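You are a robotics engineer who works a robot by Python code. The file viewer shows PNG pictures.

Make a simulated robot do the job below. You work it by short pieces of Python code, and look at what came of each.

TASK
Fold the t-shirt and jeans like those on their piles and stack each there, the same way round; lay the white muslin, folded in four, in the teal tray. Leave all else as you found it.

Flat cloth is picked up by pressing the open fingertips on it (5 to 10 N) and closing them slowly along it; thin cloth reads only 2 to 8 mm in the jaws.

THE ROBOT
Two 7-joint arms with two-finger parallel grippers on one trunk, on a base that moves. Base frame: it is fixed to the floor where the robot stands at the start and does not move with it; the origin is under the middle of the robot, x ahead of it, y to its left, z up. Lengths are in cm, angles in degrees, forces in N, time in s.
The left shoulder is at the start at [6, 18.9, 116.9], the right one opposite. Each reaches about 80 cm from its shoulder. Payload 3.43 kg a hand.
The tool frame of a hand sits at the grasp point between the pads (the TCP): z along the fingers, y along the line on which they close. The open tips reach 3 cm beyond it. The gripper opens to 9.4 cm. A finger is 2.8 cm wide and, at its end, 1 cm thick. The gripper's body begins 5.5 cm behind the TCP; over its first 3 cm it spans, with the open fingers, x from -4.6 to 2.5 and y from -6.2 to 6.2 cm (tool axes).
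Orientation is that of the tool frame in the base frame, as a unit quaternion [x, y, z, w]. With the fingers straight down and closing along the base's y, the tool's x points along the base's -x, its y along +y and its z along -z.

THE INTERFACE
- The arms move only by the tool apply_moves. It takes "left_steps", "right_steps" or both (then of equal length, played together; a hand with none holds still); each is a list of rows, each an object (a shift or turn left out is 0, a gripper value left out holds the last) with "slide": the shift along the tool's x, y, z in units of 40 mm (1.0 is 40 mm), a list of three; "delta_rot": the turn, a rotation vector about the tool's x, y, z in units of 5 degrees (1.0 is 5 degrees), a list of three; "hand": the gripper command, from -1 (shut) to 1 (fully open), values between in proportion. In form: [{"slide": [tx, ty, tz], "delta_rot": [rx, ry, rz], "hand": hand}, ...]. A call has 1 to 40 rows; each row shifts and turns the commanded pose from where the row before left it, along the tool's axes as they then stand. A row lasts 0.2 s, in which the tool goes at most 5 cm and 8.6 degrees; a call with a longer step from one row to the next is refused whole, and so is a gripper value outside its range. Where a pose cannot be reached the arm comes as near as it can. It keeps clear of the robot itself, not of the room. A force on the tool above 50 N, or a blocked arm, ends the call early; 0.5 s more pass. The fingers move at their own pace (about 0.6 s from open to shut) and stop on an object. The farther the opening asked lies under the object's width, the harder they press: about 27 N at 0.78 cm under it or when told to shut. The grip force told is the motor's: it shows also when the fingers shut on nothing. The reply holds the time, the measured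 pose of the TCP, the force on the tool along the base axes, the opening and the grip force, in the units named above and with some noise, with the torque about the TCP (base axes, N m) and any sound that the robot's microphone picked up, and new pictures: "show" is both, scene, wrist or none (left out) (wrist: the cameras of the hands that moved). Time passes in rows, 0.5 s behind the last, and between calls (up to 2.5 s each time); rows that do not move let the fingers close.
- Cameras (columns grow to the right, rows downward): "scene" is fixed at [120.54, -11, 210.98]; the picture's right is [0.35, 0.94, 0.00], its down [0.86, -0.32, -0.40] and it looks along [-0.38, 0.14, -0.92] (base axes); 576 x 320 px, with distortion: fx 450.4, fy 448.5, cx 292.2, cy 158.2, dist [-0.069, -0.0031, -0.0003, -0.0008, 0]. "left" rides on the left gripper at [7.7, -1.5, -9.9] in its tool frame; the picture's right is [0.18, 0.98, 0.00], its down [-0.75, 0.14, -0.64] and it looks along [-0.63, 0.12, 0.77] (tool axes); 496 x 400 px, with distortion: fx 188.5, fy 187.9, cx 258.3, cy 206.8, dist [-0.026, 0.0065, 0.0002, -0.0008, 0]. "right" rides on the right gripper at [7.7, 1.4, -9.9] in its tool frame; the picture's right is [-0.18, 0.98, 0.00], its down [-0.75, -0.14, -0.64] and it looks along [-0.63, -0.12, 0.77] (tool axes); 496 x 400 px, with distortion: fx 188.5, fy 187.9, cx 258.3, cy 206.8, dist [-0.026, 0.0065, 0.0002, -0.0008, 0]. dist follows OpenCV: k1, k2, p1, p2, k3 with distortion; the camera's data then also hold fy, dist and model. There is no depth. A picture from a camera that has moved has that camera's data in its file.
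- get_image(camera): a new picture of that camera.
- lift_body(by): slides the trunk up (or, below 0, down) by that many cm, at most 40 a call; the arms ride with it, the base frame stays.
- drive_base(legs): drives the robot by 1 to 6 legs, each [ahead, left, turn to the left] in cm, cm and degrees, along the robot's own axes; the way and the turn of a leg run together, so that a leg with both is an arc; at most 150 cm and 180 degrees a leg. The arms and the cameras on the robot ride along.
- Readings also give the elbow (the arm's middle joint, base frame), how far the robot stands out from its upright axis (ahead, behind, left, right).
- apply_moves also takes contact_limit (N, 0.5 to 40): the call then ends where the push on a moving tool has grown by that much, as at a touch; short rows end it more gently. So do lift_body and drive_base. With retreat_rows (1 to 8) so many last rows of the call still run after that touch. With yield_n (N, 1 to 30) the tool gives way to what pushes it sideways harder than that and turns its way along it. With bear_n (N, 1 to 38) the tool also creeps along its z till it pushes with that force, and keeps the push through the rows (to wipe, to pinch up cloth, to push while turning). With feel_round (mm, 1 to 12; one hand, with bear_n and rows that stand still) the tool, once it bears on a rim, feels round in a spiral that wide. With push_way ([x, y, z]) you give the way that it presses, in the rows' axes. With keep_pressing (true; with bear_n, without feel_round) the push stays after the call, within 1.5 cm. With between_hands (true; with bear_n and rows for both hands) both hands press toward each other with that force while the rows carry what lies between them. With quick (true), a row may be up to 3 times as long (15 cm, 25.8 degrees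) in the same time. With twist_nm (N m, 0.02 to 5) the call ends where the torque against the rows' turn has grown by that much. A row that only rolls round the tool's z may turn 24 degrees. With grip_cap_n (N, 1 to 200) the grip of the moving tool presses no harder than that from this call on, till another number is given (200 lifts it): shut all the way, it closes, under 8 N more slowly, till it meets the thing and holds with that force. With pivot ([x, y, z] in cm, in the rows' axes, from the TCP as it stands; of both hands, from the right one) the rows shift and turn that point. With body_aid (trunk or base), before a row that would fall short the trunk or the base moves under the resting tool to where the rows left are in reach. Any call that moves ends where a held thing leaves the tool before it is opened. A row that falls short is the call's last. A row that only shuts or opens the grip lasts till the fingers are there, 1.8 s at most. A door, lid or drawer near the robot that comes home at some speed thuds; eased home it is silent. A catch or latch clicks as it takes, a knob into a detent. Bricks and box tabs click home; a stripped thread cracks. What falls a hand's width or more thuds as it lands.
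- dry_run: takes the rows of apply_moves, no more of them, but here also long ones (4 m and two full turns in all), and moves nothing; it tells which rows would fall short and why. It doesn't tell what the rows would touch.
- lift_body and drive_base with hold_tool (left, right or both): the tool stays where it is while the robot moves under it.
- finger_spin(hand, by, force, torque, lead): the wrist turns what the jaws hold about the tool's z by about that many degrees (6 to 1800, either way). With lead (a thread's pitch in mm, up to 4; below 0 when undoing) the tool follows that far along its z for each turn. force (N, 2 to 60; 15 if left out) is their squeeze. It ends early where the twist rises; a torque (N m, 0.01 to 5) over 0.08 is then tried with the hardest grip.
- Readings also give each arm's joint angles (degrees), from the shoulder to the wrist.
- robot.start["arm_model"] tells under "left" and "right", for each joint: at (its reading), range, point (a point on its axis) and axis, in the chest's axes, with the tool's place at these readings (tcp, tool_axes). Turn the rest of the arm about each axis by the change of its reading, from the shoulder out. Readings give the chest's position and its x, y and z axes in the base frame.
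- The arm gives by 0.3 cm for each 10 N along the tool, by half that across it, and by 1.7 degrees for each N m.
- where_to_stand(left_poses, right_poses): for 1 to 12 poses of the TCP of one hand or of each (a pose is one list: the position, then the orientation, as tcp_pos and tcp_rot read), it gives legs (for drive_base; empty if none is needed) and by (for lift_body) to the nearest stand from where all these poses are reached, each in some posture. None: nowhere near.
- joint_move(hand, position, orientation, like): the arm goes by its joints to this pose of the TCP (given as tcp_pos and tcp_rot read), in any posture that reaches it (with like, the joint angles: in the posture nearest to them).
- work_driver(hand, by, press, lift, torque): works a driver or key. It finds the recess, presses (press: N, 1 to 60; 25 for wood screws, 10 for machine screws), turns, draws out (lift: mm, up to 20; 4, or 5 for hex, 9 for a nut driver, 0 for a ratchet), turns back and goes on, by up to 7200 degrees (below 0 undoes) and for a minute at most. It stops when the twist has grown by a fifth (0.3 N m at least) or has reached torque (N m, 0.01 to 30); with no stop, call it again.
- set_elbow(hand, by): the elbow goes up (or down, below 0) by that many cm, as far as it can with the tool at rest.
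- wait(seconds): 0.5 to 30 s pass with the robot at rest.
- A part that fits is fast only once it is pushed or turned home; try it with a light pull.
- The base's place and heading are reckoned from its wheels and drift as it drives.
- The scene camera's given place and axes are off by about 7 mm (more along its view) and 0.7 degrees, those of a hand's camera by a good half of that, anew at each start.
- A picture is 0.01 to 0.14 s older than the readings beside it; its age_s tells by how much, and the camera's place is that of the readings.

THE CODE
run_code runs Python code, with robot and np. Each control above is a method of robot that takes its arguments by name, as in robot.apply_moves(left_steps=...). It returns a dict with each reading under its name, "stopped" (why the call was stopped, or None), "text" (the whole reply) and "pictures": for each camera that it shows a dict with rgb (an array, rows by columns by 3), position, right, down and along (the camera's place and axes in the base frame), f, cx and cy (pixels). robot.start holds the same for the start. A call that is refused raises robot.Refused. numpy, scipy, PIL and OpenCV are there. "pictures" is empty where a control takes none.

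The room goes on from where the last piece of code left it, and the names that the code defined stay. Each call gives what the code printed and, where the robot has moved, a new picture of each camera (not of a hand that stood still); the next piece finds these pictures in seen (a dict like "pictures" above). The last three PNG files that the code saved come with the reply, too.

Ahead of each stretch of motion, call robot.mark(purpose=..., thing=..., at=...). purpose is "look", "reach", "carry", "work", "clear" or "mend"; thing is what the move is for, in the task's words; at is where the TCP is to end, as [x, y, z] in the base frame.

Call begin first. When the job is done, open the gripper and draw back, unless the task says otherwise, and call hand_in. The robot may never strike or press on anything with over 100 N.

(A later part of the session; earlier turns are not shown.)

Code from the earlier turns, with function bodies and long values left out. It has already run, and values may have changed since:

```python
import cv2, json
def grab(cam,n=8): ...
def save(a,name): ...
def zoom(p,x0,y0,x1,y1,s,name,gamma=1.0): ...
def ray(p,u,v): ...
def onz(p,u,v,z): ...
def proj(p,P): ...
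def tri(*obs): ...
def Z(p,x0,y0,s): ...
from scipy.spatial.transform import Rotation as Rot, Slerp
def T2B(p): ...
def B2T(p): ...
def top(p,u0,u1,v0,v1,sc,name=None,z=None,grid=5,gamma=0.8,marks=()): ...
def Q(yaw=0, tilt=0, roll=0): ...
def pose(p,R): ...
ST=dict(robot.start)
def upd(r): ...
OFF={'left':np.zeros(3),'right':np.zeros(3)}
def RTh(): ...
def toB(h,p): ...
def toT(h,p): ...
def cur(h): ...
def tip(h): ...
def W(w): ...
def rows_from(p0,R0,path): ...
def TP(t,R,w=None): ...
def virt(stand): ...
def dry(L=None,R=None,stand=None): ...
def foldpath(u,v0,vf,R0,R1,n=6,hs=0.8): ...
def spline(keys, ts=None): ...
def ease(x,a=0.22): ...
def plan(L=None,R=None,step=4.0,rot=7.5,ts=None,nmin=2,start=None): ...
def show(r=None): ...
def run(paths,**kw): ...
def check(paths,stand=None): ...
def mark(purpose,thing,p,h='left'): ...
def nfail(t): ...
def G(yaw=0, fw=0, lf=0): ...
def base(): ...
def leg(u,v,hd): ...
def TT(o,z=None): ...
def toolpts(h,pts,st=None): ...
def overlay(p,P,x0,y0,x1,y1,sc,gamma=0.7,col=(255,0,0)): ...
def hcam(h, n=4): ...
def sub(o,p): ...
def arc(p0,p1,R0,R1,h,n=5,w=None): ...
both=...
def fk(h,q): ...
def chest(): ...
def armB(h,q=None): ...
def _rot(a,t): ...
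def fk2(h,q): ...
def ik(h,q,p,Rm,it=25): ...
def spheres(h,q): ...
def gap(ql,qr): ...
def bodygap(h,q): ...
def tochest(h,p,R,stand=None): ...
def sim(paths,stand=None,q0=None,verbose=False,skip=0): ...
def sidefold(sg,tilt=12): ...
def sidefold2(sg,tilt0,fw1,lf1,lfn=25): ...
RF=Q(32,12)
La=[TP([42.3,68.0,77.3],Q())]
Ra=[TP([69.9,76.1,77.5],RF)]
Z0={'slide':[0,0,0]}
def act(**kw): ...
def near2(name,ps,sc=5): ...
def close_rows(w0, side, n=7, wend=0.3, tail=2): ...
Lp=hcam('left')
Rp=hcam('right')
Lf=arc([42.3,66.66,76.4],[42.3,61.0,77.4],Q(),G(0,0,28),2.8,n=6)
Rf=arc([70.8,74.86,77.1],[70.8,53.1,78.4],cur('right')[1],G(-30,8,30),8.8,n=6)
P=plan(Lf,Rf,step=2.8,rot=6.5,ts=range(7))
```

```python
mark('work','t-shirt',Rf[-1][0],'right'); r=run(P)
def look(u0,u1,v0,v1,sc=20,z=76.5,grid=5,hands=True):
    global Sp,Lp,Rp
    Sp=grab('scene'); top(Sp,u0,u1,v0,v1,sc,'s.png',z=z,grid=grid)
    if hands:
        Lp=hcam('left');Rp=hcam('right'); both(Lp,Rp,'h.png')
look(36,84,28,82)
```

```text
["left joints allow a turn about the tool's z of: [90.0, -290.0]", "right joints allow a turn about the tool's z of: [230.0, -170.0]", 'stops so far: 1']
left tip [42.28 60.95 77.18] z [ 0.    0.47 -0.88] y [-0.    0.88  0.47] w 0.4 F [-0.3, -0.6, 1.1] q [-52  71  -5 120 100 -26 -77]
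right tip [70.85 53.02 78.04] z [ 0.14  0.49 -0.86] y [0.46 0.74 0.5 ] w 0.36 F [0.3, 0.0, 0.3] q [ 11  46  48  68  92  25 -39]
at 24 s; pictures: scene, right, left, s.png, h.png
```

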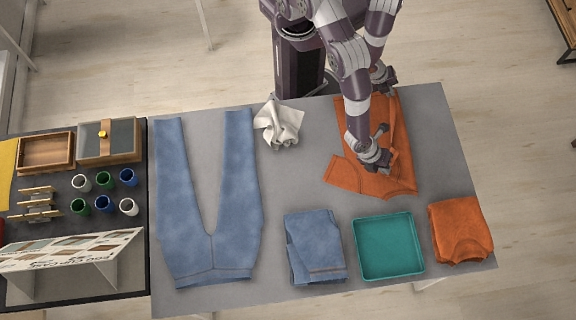

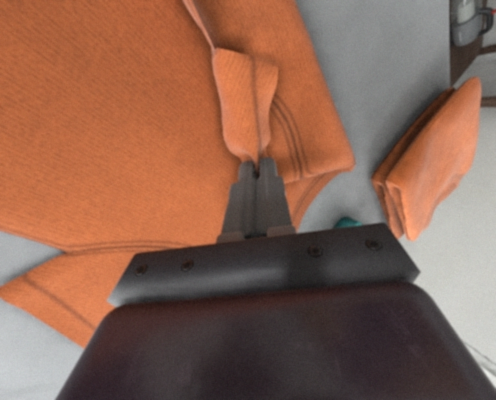

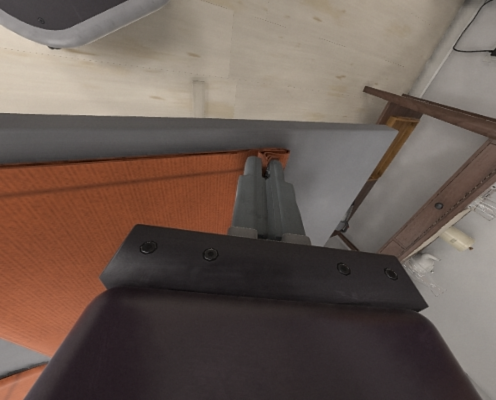

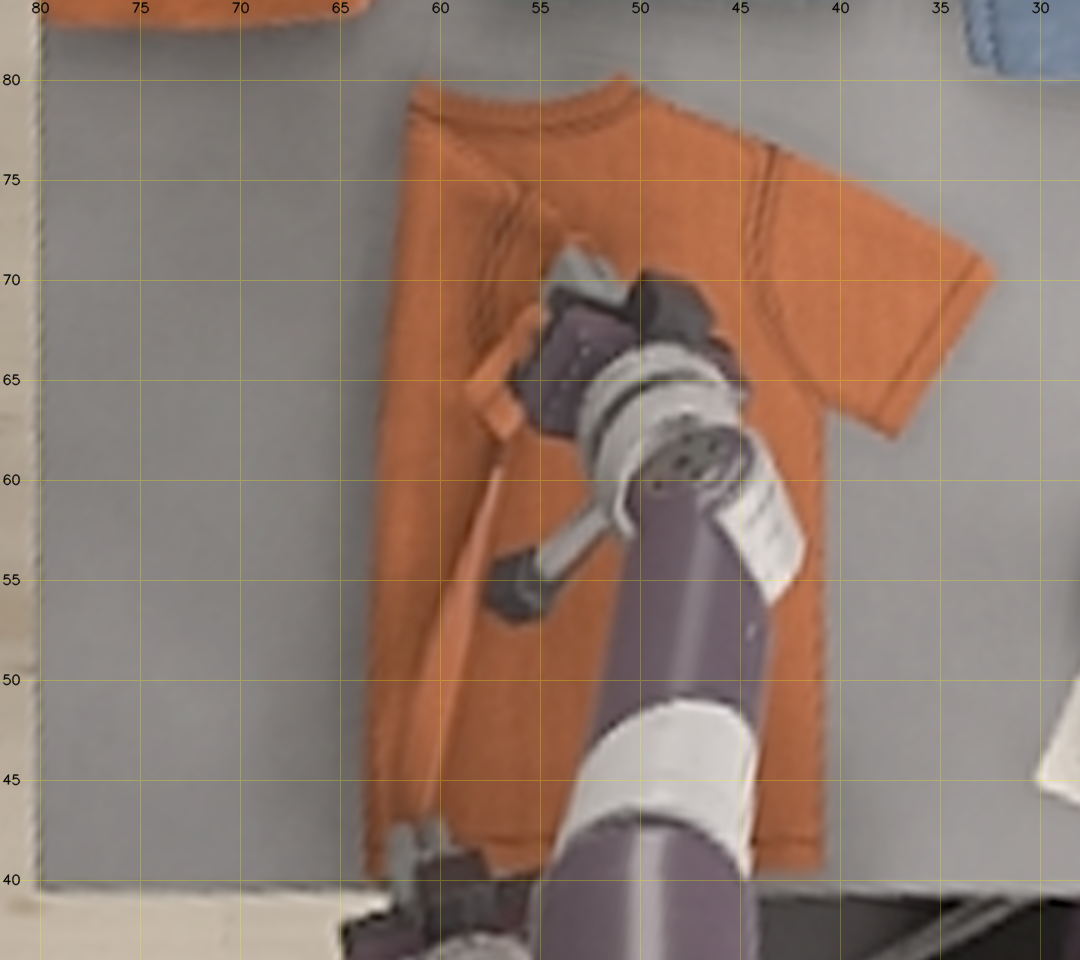

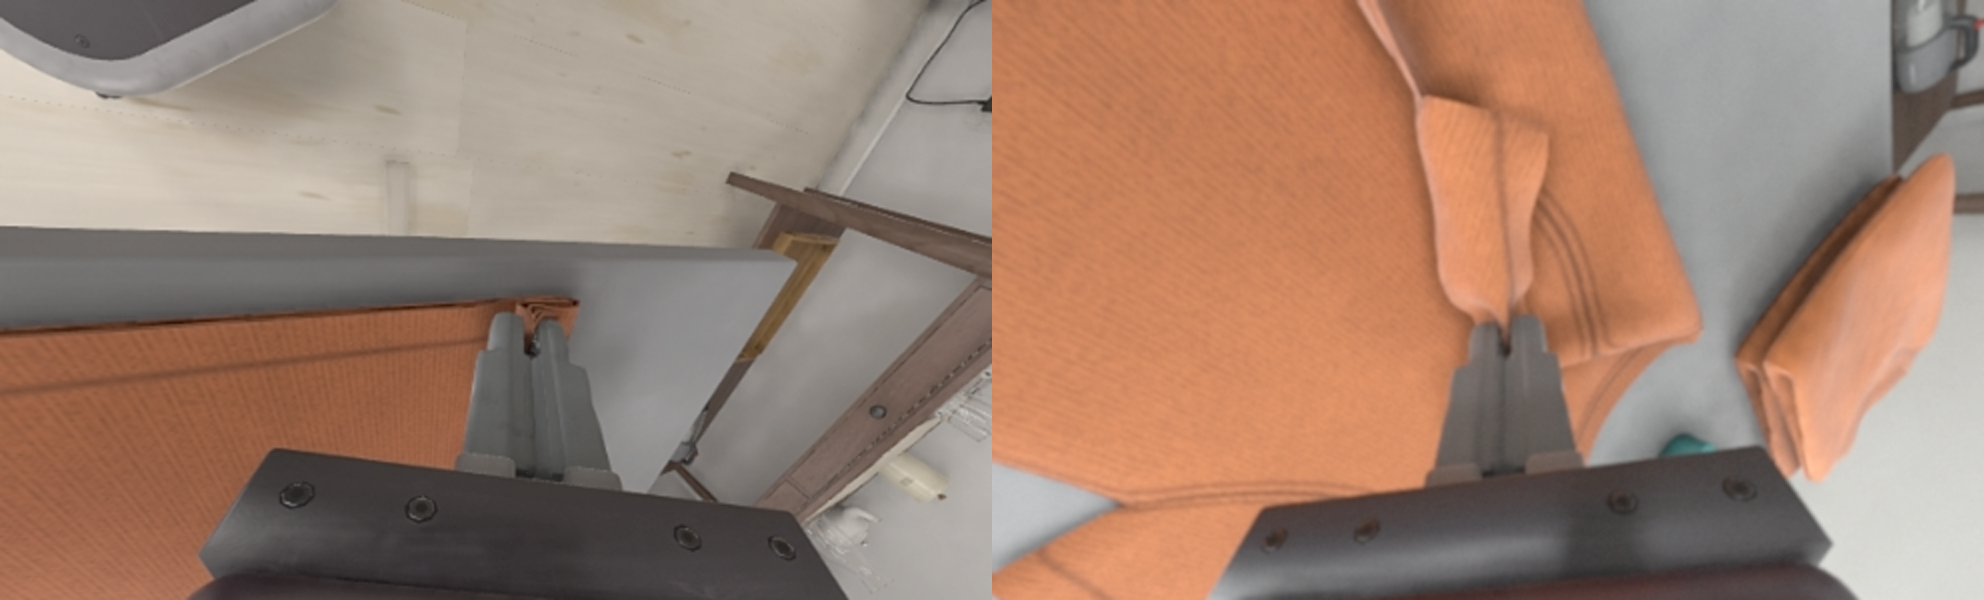

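```python
Re=cur('right')[1]
Rf=[TP([70.9,57.5,83.5],Re),TP([71,62.2,88.0],G(-20,12,20)),TP([71,65,86.3],G(-20,12,20)),TP([71,63.2,86.4],G(-20,12,22)),TP([71,58.5,81.8],G(-28,8,30)),TP([71,54.0,78.0],Re)]
P=plan(None,Rf,step=2.2,rot=6.5); print(sim(P)[0]); t=check(P)
if 'every row' in t and sim(P)[0]['gap']>3:
    mark('mend','t-shirt',Rf[-1][0],'right'); r=run(P); look(36,84,28,82)
```

```text
{'gap': 0.9, 'at': 11, 'err': [0.0, 0.0], 'body': 6.5}
22 rows: right hand would fall short: row 12 (row 12: the arm would meet the other arm; short by 0.9 cm and 0.0 degrees; another posture of the arm reaches the last pose; with body_aid the robot looks for a place from which the rows are in reach)
at 26 s; pictures: scene
```

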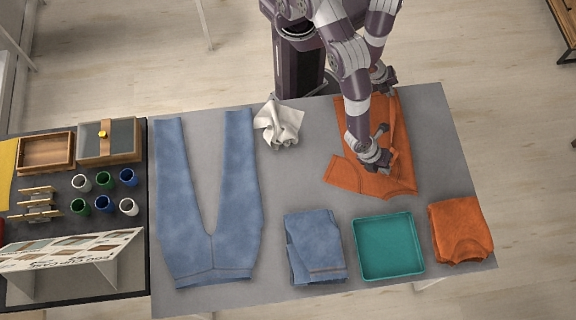

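```python
Rm=G(-28,4,36)
Rf=[TP([70.9,57.5,83.5],Re),TP([71,62.2,88.0],Rm),TP([71,64.8,86.4],Rm),TP([71,63.2,86.4],Rm),TP([71,58.5,81.8],Re),TP([71,54.0,78.0],Re)]
P=plan(None,Rf,step=2.2,rot=6.5); g=sim(P)[0]; print(g); t=check(P)
if 'every row' in t and g['gap']>3:
    mark('mend','t-shirt',Rf[-1][0],'right'); r=run(P); look(36,84,28,82)
```

```text
{'gap': 3.9, 'at': 10, 'err': [0.0, 0.0], 'body': 6.5}
21 rows: every row is in reach
["right joints allow a turn about the tool's z of: [230.0, -180.0]", 'stops so far: 1']
left tip [42.28 60.95 77.18] z [ 0.    0.47 -0.88] y [-0.    0.88  0.47] w 0.4 F [-0.1, 0.0, 1.0] q [-52  70  -4 120 100 -26 -77]
right tip [71.03 53.96 78.02] z [ 0.13  0.5  -0.86] y [0.46 0.73 0.5 ] w 0.36 F [-0.1, -0.1, 0.3] q [ 10  48  45  69  93  25 -39]
at 33 s; pictures: scene, right, s.png, h.png
```

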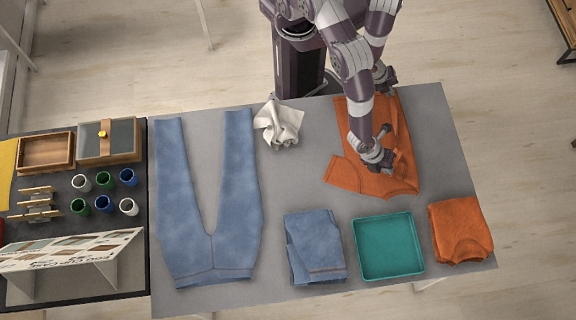

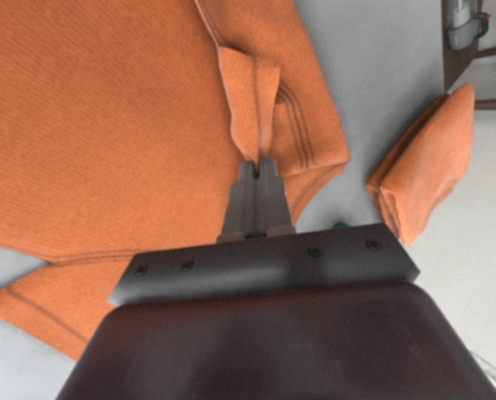

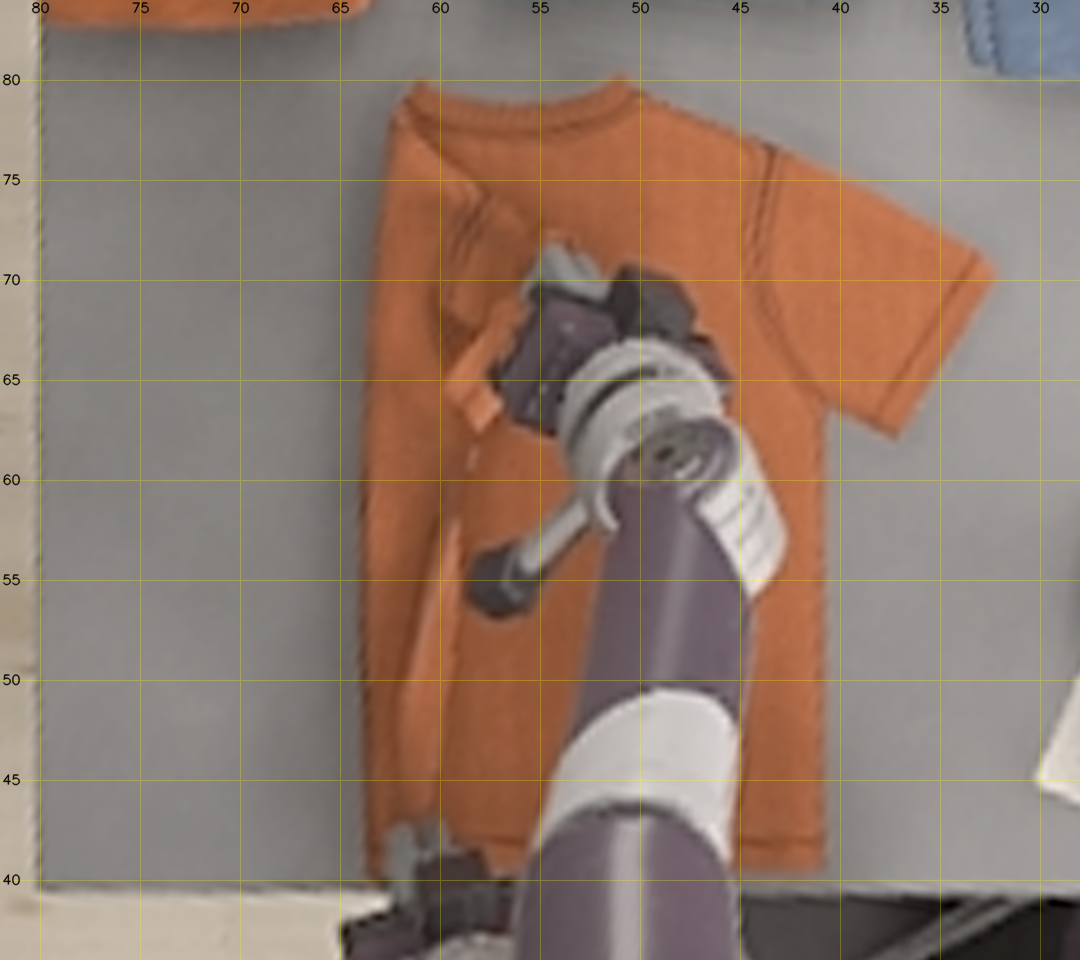

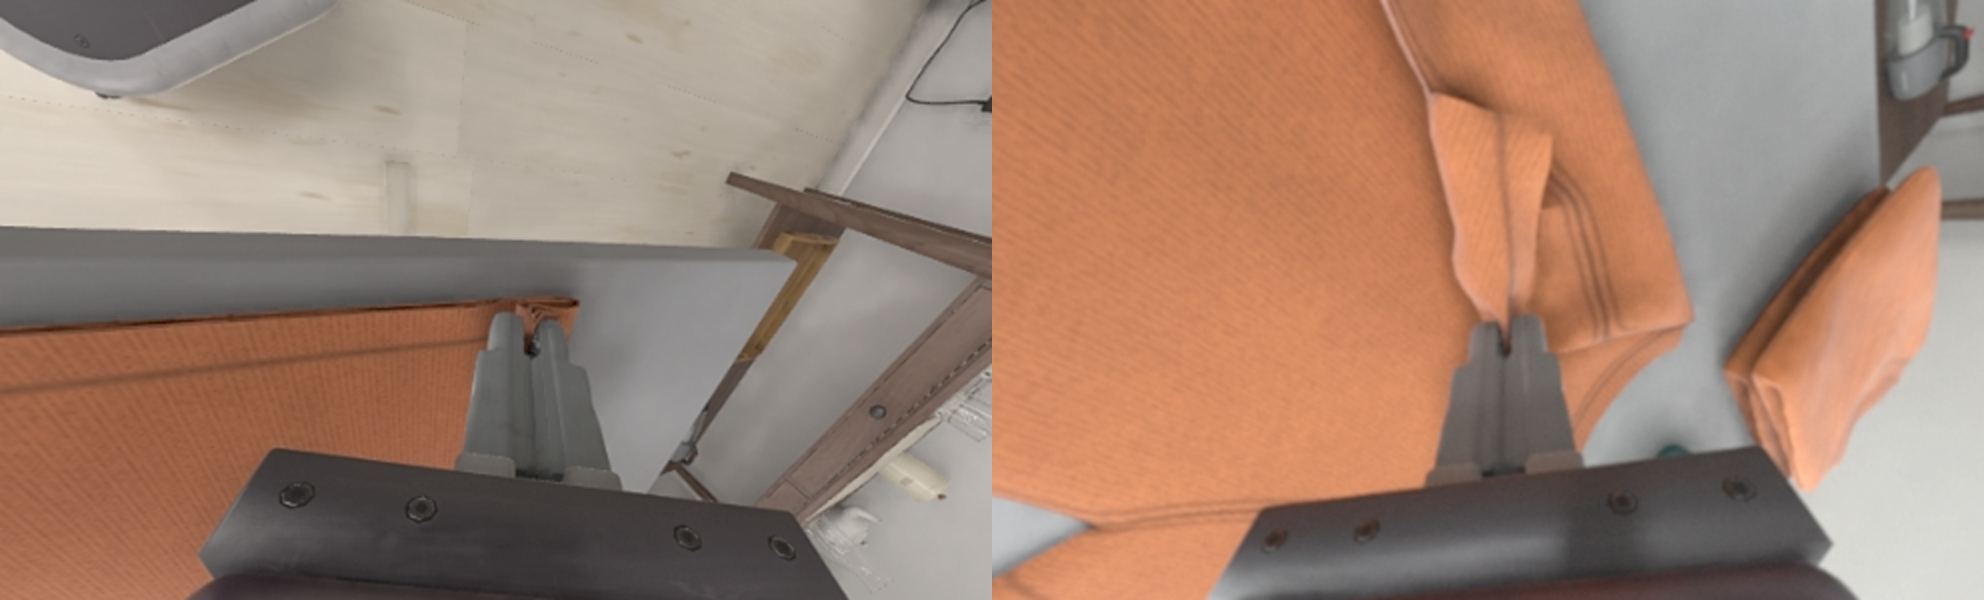

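```python
def tri_path(p0,p1,R0,R1,hk=1.0,n=6,w=None):
    # limp-cloth fold: straight up-slope and down-slope with a rounded peak
    sl=Slerp([0,1],Rot.concatenate([R0,R1])); p0=np.array(p0,float);p1=np.array(p1,float); L=np.linalg.norm((p1-p0)[:2])/2; out=[]
    for k in np.linspace(0,1,n+1)[1:]:
        p=p0+(p1-p0)*k; p[2]=max(p0[2]+hk*L*(1-abs(2*k-1))-(0.08*L if abs(k-.5)<1e-6 else 0),p1[2] if k>.5 else 0)
        out.append(TP(p,sl(k),w))
    return out
Rl=cur('left')[1]
for nb in (0,-10):
    RN=Q(0,nb); RF=Q(-32,0)
    La=[TP([42.3,60.6,77.5],Rl,2.3),TP([42.3,57.5,78.0],Rl,2.3),TP([43.5,50,80.5],G(0,nb,10),2.3),TP([42.4,42.7,78.3],RN,2.3)]
    Ra=[TP([71,53.6,78.2],Re,2.4),TP([70,50,78.4],Re,2.4),TP([69.5,42,81],G(-31,3,12),2.4),TP([69.6,35.0,78.8],RF,2.4)]
    P=plan(La,Ra,step=3.2,ts=[0,2,4,8,12]); a,q=sim(P); 
    Lf=tri_path([42.3,43.6,76.3],[42.3,51,77.3],RN,G(0,nb,-28)); Rf=tri_path([70.2,35.9,76.7],[70.2,58.5,78.5],RF,G(30,0,-20))
    b,q=sim({'left':Lf,'right':Rf},q0=q); print(nb,a,b); print(dry(P['left']+Lf,P['right']+Rf))
```

```text
0 {'gap': 3.3, 'at': 10, 'err': [0.3, 0.0], 'body': 2.6} {'gap': 4.9, 'at': 0, 'err': [0.0, 1.5], 'body': 4.9}
left hand would fall short: row 11, 12 (row 11: joint 5 at its end (1 is at the shoulder); short by 0.5 cm and 1.0 degrees; another posture of the arm reaches the last pose; with body_aid the robot looks for a place from which the rows are in reach)
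right hand would fall short: row 17 (row 17: joint 6 at its end (1 is at the shoulder); short by 2.9 cm and 7.0 degrees; no clear posture reaches the last pose from here; it does with the base 0.0 cm ahead and 10.0 to the left; it does with the tool turned by [28.0, 8.0, -5.0] degrees about the base axes; with body_aid the robot looks for a place from which the rows are in reach)
-10 {'gap': 4.2, 'at': 9, 'err': [24.8, 0.0], 'body': -1.1} {'gap': 4.4, 'at': 5, 'err': [0.0, 1.5], 'body': 5.3}
left hand would fall short: row 7, 8, 9, 10, 11, 12, 13, 14, 15, 16, 17 (row 7: joint 5 at its end (1 is at the shoulder); short by 0.6 cm and 2.0 degrees; another posture of the arm reaches the last pose; with body_aid the robot looks for a place from which the rows are in reach)
right hand would fall short: row 16, 17 (row 16: the arm would meet the other arm; short by 4.6 cm and 9.0 degrees; no clear posture reaches the last pose from here; it does with the base 0.0 cm ahead and 10.0 to the left; it does with the tool turned by [28.0, 8.0, -5.0] degrees about the base axes; with body_aid the robot looks for a place from which the rows are in reach)
at 33 s; pictures: scene
```

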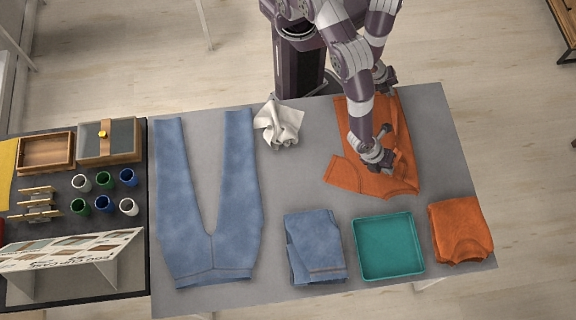

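```python
for nb,lfm,fe,le in ((0,0,12,-8),(5,-4,12,-8),(8,-5,18,-12)):
    RN=Q(0,nb); RF=Q(-32,0)
    La=[TP([42.3,60.6,77.5],Rl,2.3),TP([42.3,57.5,78.0],G(0,5,22),2.3),TP([43.5,50,80.0],G(0,nb+8,lfm),2.3),TP([42.4,42.7,78.3],RN,2.3)]
    Ra=[TP([71,53.6,78.2],Re,2.4),TP([70,50,78.4],Re,2.4),TP([69.5,40,81],G(-31,2,10),2.4),TP([69.6,35.0,78.8],RF,2.4)]
    P=plan(La,Ra,step=3.2,ts=[0,2,4,8,12]); a,q=sim(P,verbose=(nb==5)); 
    Lf=tri_path([42.3,43.6,76.3],[42.3,51,77.3],RN,G(0,nb,-28)); Rf=tri_path([70.2,35.9,76.7],[70.2,58.5,78.5],RF,G(30,fe,le))
    b,q=sim({'left':Lf,'right':Rf},q0=q,verbose=(nb==5)); print(nb,a,b); print(dry(P['left']+Lf,P['right']+Rf))
```

```text
0 {'gap': 3.6, 'at': 13, 'err': [0.2, 0.0], 'body': 3.0} {'gap': 5.1, 'at': 0, 'err': [0.0, 0.0], 'body': 4.9}
left hand would fall short: row 12, 13, 14 (row 12: the arm can't take that pose from this posture; short by 0.5 cm and 1.0 degrees; another posture of the arm reaches the last pose; with body_aid the robot looks for a place from which the rows are in reach)
0 7.0 [0. 0.] 6.6 [-52.  70.  -4. 120. 100. -26. -77.] [ 10.  49.  44.  69.  93.  25. -39.]
1 7.0 [0. 0.] 6.6 [-52.  70.  -4. 120. 100. -26. -77.] [ 10.  48.  44.  69.  93.  25. -39.]
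2 6.9 [0. 0.] 6.5 [-52.  70.  -4. 120. 101. -26. -78.] [ 10.  48.  45.  70.  93.  25. -39.]
3 7.1 [0. 0.] 5.8 [-53.  68.  -3. 121.  95. -25. -71.] [ 11.  47.  46.  70.  93.  25. -41.]
4 7.3 [0. 0.] 4.5 [-55.  66.  -1. 123.  86. -22. -59.] [ 14.  44.  49.  72.  94.  26. -45.]
5 8.1 [0. 0.] 4.1 [-54.  61.   3. 124.  67. -19. -41.] [ 16.  43.  45.  77.  87.  23. -40.]
6 9.3 [0. 0.] 4.1 [-53.  55.  11. 122.  43. -17. -19.] [ 17.  44.  37.  85.  76.  19. -31.]
7 10.3 [0. 0.] 4.0 [-52.  48.  19. 120.  19. -18.   4.] [ 19.  47.  25.  93.  61.  15. -17.]
8 10.4 [0. 0.] 3.8 [-52.  46.  24. 118.   3. -21.  19.] [ 19.  53.  13. 101.  43.  13.   0.]
9 8.5 [0. 0.] 3.3 [-56.  47.  22. 116.   8. -15.  18.] [ 20.  55.   8. 104.  31.  12.  10.]
10 6.5 [0. 0.] 2.6 [-59.  49.  19. 114.  15. -10.  15.] [ 21.  58.   4. 105.  19.  12.  23.]
11 4.7 [0. 0.] 1.9 [-62.  52.  15. 113.  24.  -7.   9.] [ 21.  60.   3. 105.   8.  12.  33.]
12 3.5 [0. 0.] 1.5 [-64.  57.   8. 115.  33.  -5.   1.] [ 21.  61.   2. 104.   2.  12.  40.]
13 3.2 [0. 0.] 1.3 [-64.  59.   5. 116.  37.  -5.  -2.] [ 21.  62.   2. 104.  -0.  12.  41.]
0 5.8 [0. 0.] 3.2 [-59.  44.  34. 101. -14.  -7.  43.] [ 13.  61.   1. 102.  -9.  16.  48.]
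1 6.9 [0. 0.] 4.8 [-53.  45.  28. 110. -31. -13.  54.] [  6.  56.  -1. 104. -14.  21.  48.]
2 7.8 [0. 0.] 5.0 [-47.  45.  26. 114. -40. -19.  57.] [  0.  54.  -3. 102. -17.  26.  46.]
3 7.7 [0. 0.] 6.7 [-41.  48.  26. 114. -47. -24.  57.] [ -5.  60.  -3.  97. -23.  26.  46.]
4 7.3 [0. 0.] 8.6 [-35.  52.  26. 112. -53. -29.  57.] [-10.  68.  -3.  89. -28.  27.  45.]
5 6.9 [0. 0.] 9.8 [-29.  55.  24. 112. -62. -32.  58.] [-14.  74.  -5.  81. -30.  29.  40.]
5 {'gap': 3.2, 'at': 13, 'err': [0.0, 0.0], 'body': 1.3} {'gap': 5.8, 'at': 0, 'err': [0.0, 0.0], 'body': 3.2}
every row is in reach
8 {'gap': 3.0, 'at': 14, 'err': [0.0, 0.0], 'body': 0.3} {'gap': 5.4, 'at': 0, 'err': [0.0, 0.0], 'body': 2.2}
left hand would fall short: row 14, 15 (row 14: the arm would meet the robot's body; short by 1.2 cm and 1.0 degrees; another posture of the arm reaches the last pose; with body_aid the robot looks for a place from which the rows are in reach)
at 33 s; pictures: scene
```

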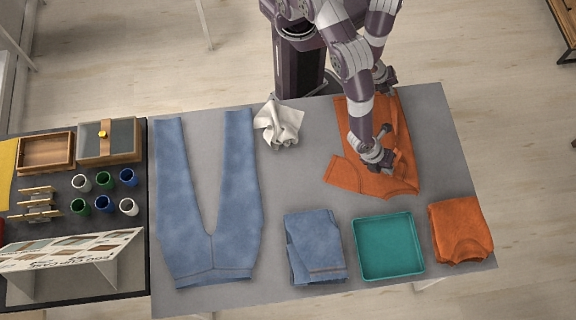

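```python
RN=Q(0,3); RF=Q(-32,0)
Lf=tri_path([42.3,43.6,76.3],[42.3,51,77.3],RN,G(0,3,-28))
qs={'left':[-52,46,24,118,3,-21,19],'right':[19,53,13,101,43,13,0]}
for stand in [(17.3,38,30,0),(17.3,35.5,30,0),(16,36,25,0),(16,33,25,0),(16,36,20,0)]:
    Rf=tri_path([70.2,35.9,76.7],[70.2,58.5,78.5],RF,G(30,18,-5))
    print(stand,sim({'left':[TP([42.4,42.7,79],RN),TP([42.4,42.7,76.3],RN)]+Lf,'right':[TP([69.6,35,79],RF),TP([69.6,35,76.7],RF)]+Rf},stand,q0=qs)[0])
```

```text
(17.3, 38, 30, 0) {'gap': 5.6, 'at': 1, 'err': [0.0, 0.0], 'body': 4.3}
(17.3, 35.5, 30, 0) {'gap': 6.8, 'at': 1, 'err': [0.0, 0.0], 'body': 5.1}
(16, 36, 25, 0) {'gap': 6.9, 'at': 1, 'err': [0.0, 0.0], 'body': 5.7}
(16, 33, 25, 0) {'gap': 8.0, 'at': 1, 'err': [0.0, 0.0], 'body': 6.5}
(16, 36, 20, 0) {'gap': 6.5, 'at': 1, 'err': [0.0, 0.0], 'body': 5.7}
at 33 s; pictures: none, as the robot has not moved
```

```python
La=[TP([42.3,60.6,77.5],Rl,2.3),TP([42.3,57.5,78.0],G(0,5,22),2.3),TP([43.2,52,80.0],G(0,11,0),2.3)]
Ra=[TP([71,53.6,78.2],Re,2.4),TP([70,50,78.4],Re,2.4),TP([69.8,43.5,81.5],G(-31,2,10),2.4)]
P=plan(La,Ra,step=3.2,ts=[0,3,5,9]); g=sim(P)[0]; print(g); t=check(P)
if 'every row' in t and g['gap']>4:
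    mark('clear','t-shirt',Ra[-1][0],'right'); r=run(P)
    mark('reach','t-shirt',TP([69.6,35,76.7],RF)[0],'right')
    r=upd(robot.drive_base(legs=[leg(17,36.5,30)])); print(r['stopped'],base()); show()
    look(36,84,28,82)
```

```text
{'gap': 6.9, 'at': 2, 'err': [0.0, 0.0], 'body': 4.1}
9 rows: every row is in reach
["left joints allow a turn about the tool's z of: [180.0, -310.0]", "right joints allow a turn about the tool's z of: [160.0, -200.0]", 'stops so far: 1']
left tip [43.17 52.04 79.92] z [ 0.19  0.   -0.98] y [0. 1. 0.] w 2.28 F [0.1, 0.2, -0.3] q [-51  50  17 122  12 -20   9]
right tip [69.86 43.49 81.52] z [ 0.04  0.17 -0.98] y [0.52 0.84 0.17] w 2.38 F [0.0, -0.4, 0.3] q [14 50 20 94 37 14 11]
None (np.float64(17.05305832646378), np.float64(36.0893425065455), np.float64(29.799999999999997))
left tip [42.8  45.92 79.89] z [ 0.19 -0.   -0.98] y [ 0.  1. -0.] w 2.28 F [0.1, 0.4, -0.3] q [-51  50  17 122  12 -20   9]
right tip [69.41 37.45 81.5 ] z [ 0.04  0.17 -0.98] y [0.52 0.84 0.17] w 2.38 F [-0.1, -0.2, 0.0] q [14 50 20 94 37 14 11]
at 37 s; pictures: scene, right, left, s.png, h.png
```

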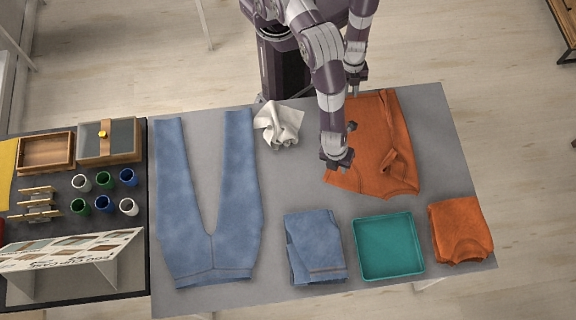

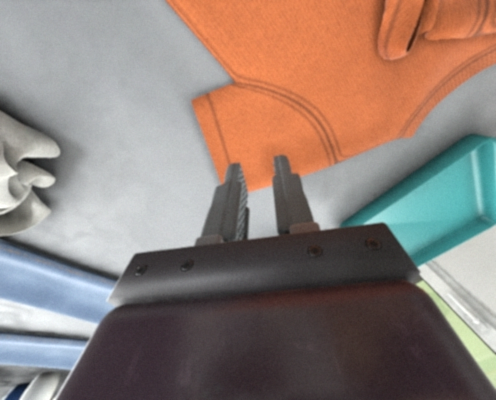

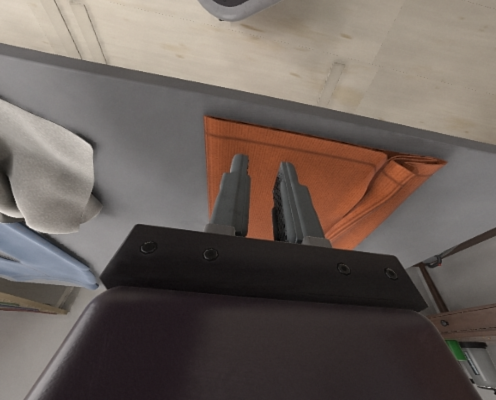

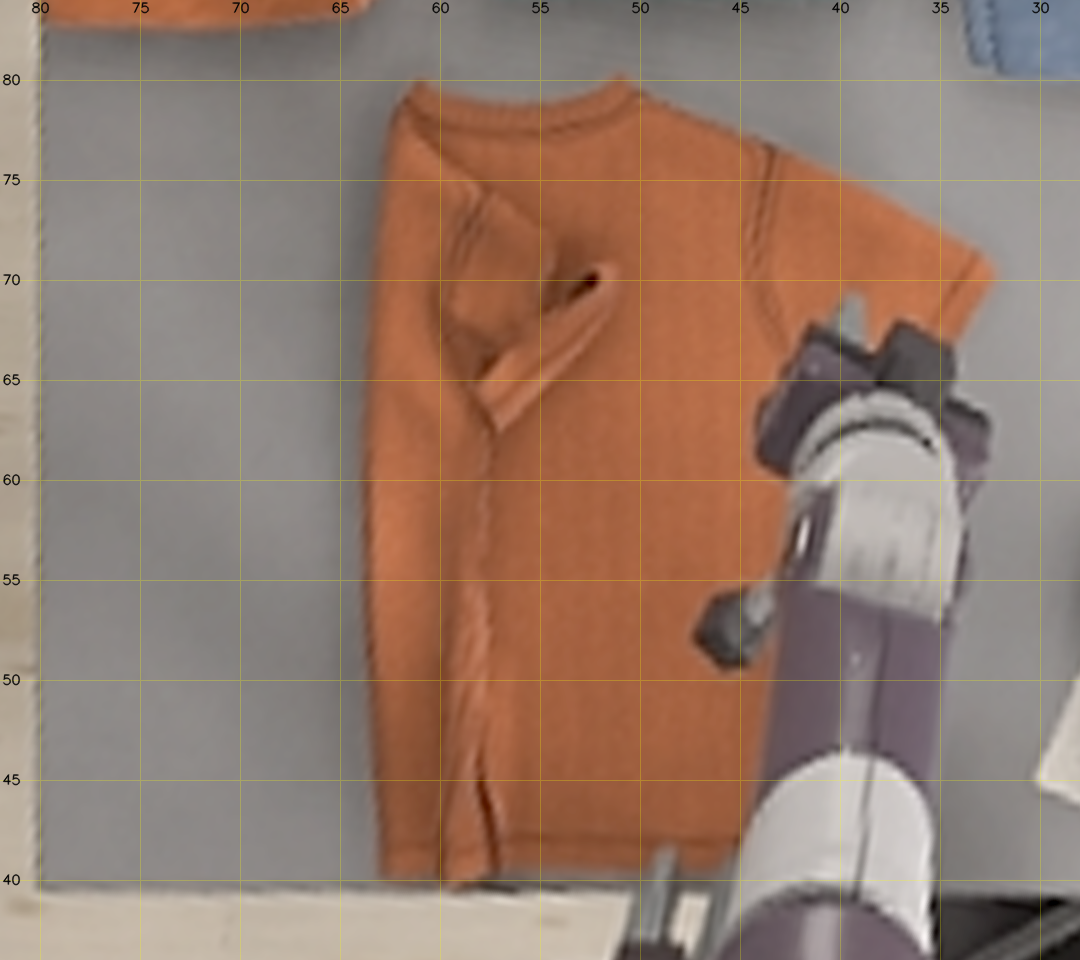

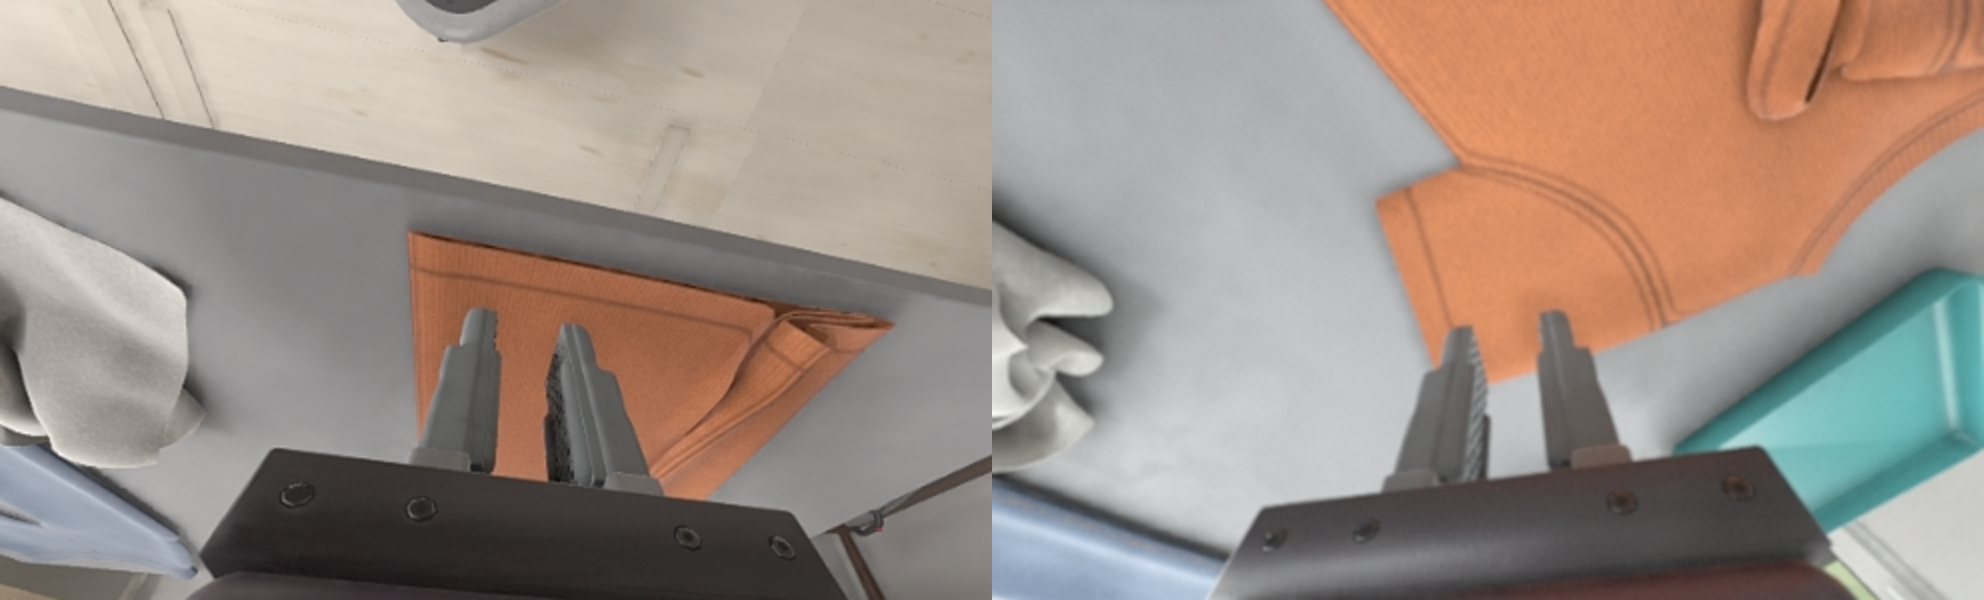

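```python
lh=Z(Lp,0,0,2); rh=Z(Rp,-496,0,2)
print('hem',TT(lh(410,232),76.4),'fold corner',TT(lh(893,325),76.6))
print('cuff lo',TT(rh(1376,200),76.9),'on cuff',TT(rh(1433,368),76.9),'upper edge',TT(rh(1492,382),76.9),TT(rh(1660,328),76.9),'armpit',TT(rh(1461,165),76.9),'collar',TT(rh(1820,272),76.9))
save(np.hstack([top(Lp,36,52,36,66,32,z=76.4,grid=2),top(Rp,60,76,28,48,32,z=76.9,grid=2)]),'b.png')
```

```text
hem [40.85 41.07] fold corner [40.64 62.61]
cuff lo [62.61 37.23] on cuff [69.31 33.04] upper edge [72.21 34.56] [76.51 43.16] armpit [64.09 40.61] collar [80.3  51.38]
at 37 s; pictures: b.png
```

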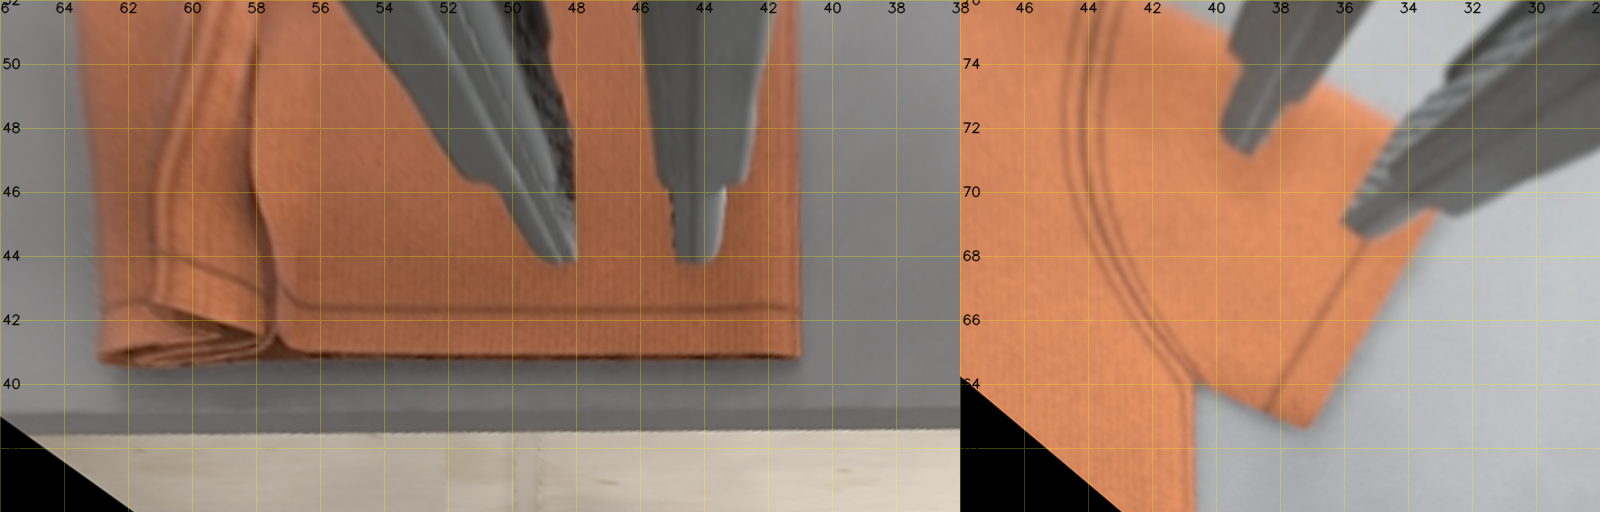

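```python
OFF['left']+=[-0.3,-0.4,0]; OFF['right']+=[-0.5,-0.2,0]
RN=Q(0,3); RF=Q(-32,0)
La=[TP([42.2,42.9,78.6],RN),TP([42.1,42.45,77.0],RN)]; Ra=[TP([69.4,34.9,79.4],RF),TP([69.45,34.65,77.6],RF)]
P=plan(La,Ra,step=1.8,ts=[0,2,3]); g=sim(P)[0]; print(g); t=check(P)
if 'every row' in t and g['gap']>4:
    r=run(P)
    r=act(left_steps=[Z0]*5,right_steps=[Z0]*5,bear_n=7)
    Lp=hcam('left');Rp=hcam('right'); near2('a.png',(Lp,Rp),4)
```

```text
{'gap': 6.9, 'at': 3, 'err': [0.0, 0.0], 'body': 4.8}
4 rows: every row is in reach
["left joints allow a turn about the tool's z of: [190.0, -310.0]", "right joints allow a turn about the tool's z of: [120.0, -220.0]", 'stops so far: 1']
left tip [42.1  42.46 77.02] z [ 0.05 -0.   -1.  ] y [ 0.  1. -0.] w 2.28 F [-0.1, 0.1, 0.0] q [-54  56  15 112  11  -6  13]
right tip [69.42 34.62 77.63] z [-0.    0.01 -1.  ] y [0.53 0.85 0.  ] w 2.38 F [0.0, -0.1, 0.0] q [13 62 10 92  1 16 48]
left tip [42.13 42.41 76.27] z [ 0.05 -0.   -1.  ] y [ 0.  1. -0.] w 2.28 F [-0.8, -0.7, 7.8] q [-54  57  16 111  10  -6  14]
right tip [69.37 34.63 76.62] z [-0. -0. -1.] y [ 0.53  0.85 -0.  ] w 2.38 F [0.2, 0.7, 2.5] q [12 63 10 91  0 16 50]
at 40 s; pictures: scene, right, left, a.png
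```

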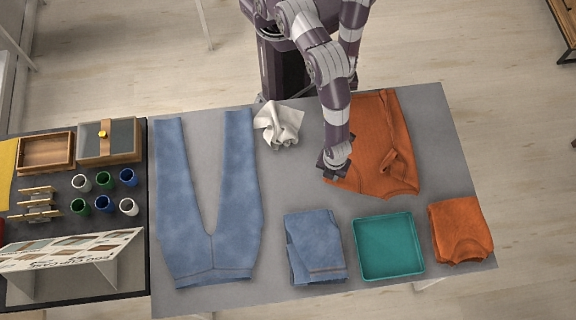

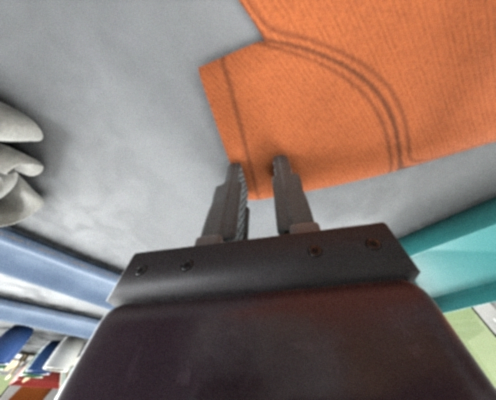

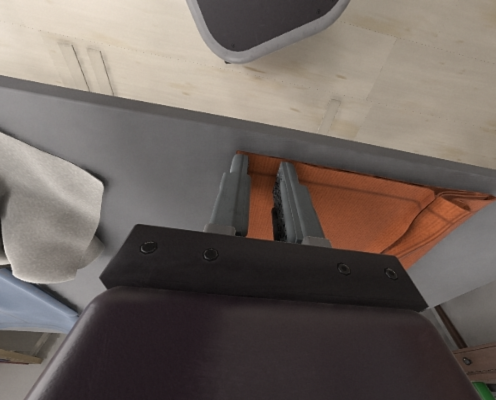

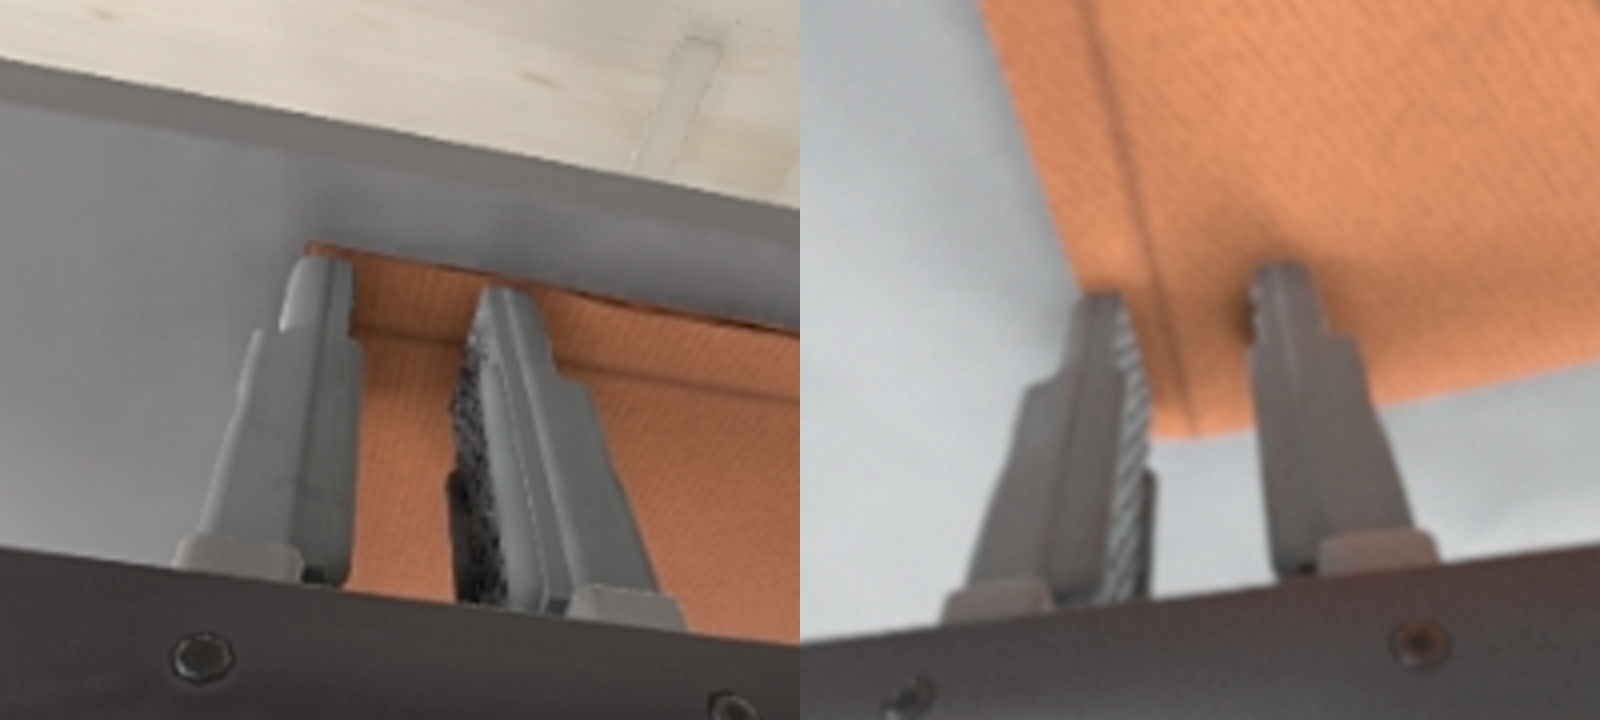

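```python
mark('work','t-shirt',cur('left')[0])
r=act(left_steps=[Z0]*2+close_rows(2.28,1,n=6),right_steps=[Z0]*2+close_rows(2.38,1,n=6),bear_n=7)
Lp=hcam('left');Rp=hcam('right'); near2('a.png',(Lp,Rp),4)
```

```text
left tip [42.15 43.39 76.3 ] z [ 0.06 -0.   -1.  ] y [-0.  1. -0.] w 0.0 F [-0.9, -1.4, 6.3] q [-52  57  16 111   9  -8  14]
right tip [69.96 35.52 76.57] z [ 0. -0. -1.] y [ 0.53  0.85 -0.  ] w 0.2 F [-1.3, 0.4, 8.7] q [12 64 10 89 -1 17 51]
at 47 s; pictures: scene, right, left, a.png
```

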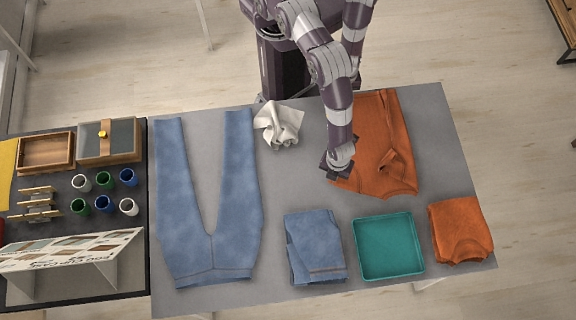

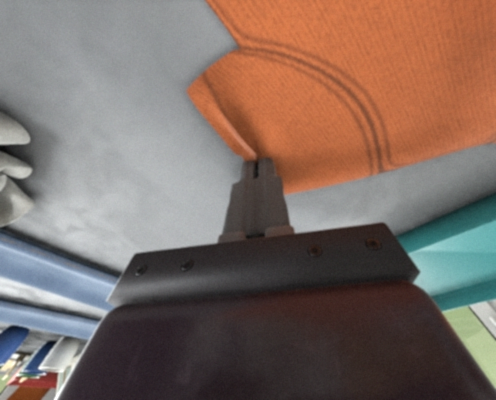

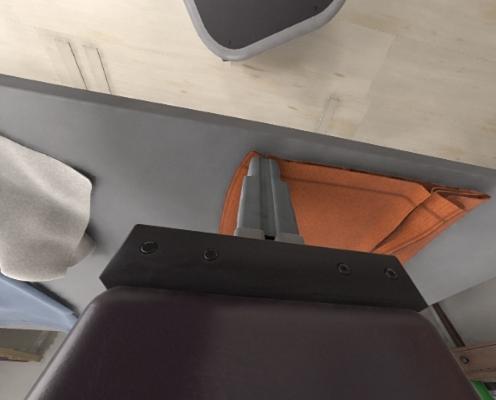

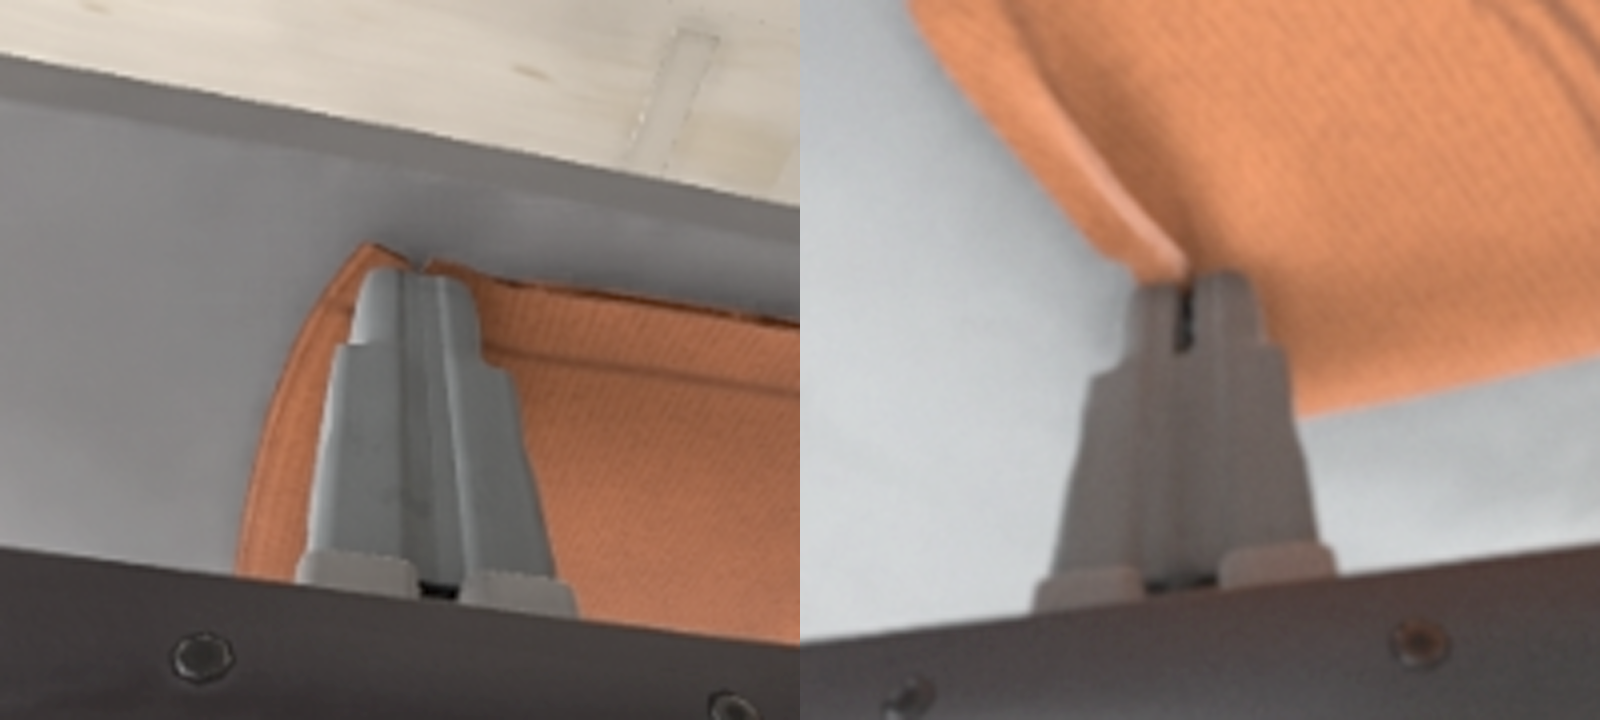

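```python
La=[TP([42.15,45.0,78.0],G(0,3,-6))]; Ra=[TP([70,39.5,80.3],G(-22,3,-1))]
P=plan(La,Ra,step=1.6); g=sim(P)[0]; print(g)
mark('work','t-shirt',TP([70,58,78.5],Q())[0],'right'); r=run(P)
Lp=hcam('left');Rp=hcam('right'); near2('a.png',(Lp,Rp),4)
```

```text
{'gap': 7.8, 'at': 0, 'err': [0.0, 0.0], 'body': 6.3}
["left joints allow a turn about the tool's z of: [350.0, -130.0]", "right joints allow a turn about the tool's z of: [120.0, -220.0]", 'stops so far: 1']
left tip [42.09 45.01 77.85] z [ 0.04 -0.1  -0.99] y [-0.    0.99 -0.1 ] w 0.0 F [-0.2, 0.0, -0.1] q [-45  55  14 117 -25 -11  41]
right tip [70.01 39.51 80.13] z [ 0.05 -0.02 -1.  ] y [0.38 0.93 0.  ] w 0.2 F [0.1, -0.1, 0.0] q [ 6 59  9 92 -7 18 53]
at 48 s; pictures: scene, right, left, a.png
```

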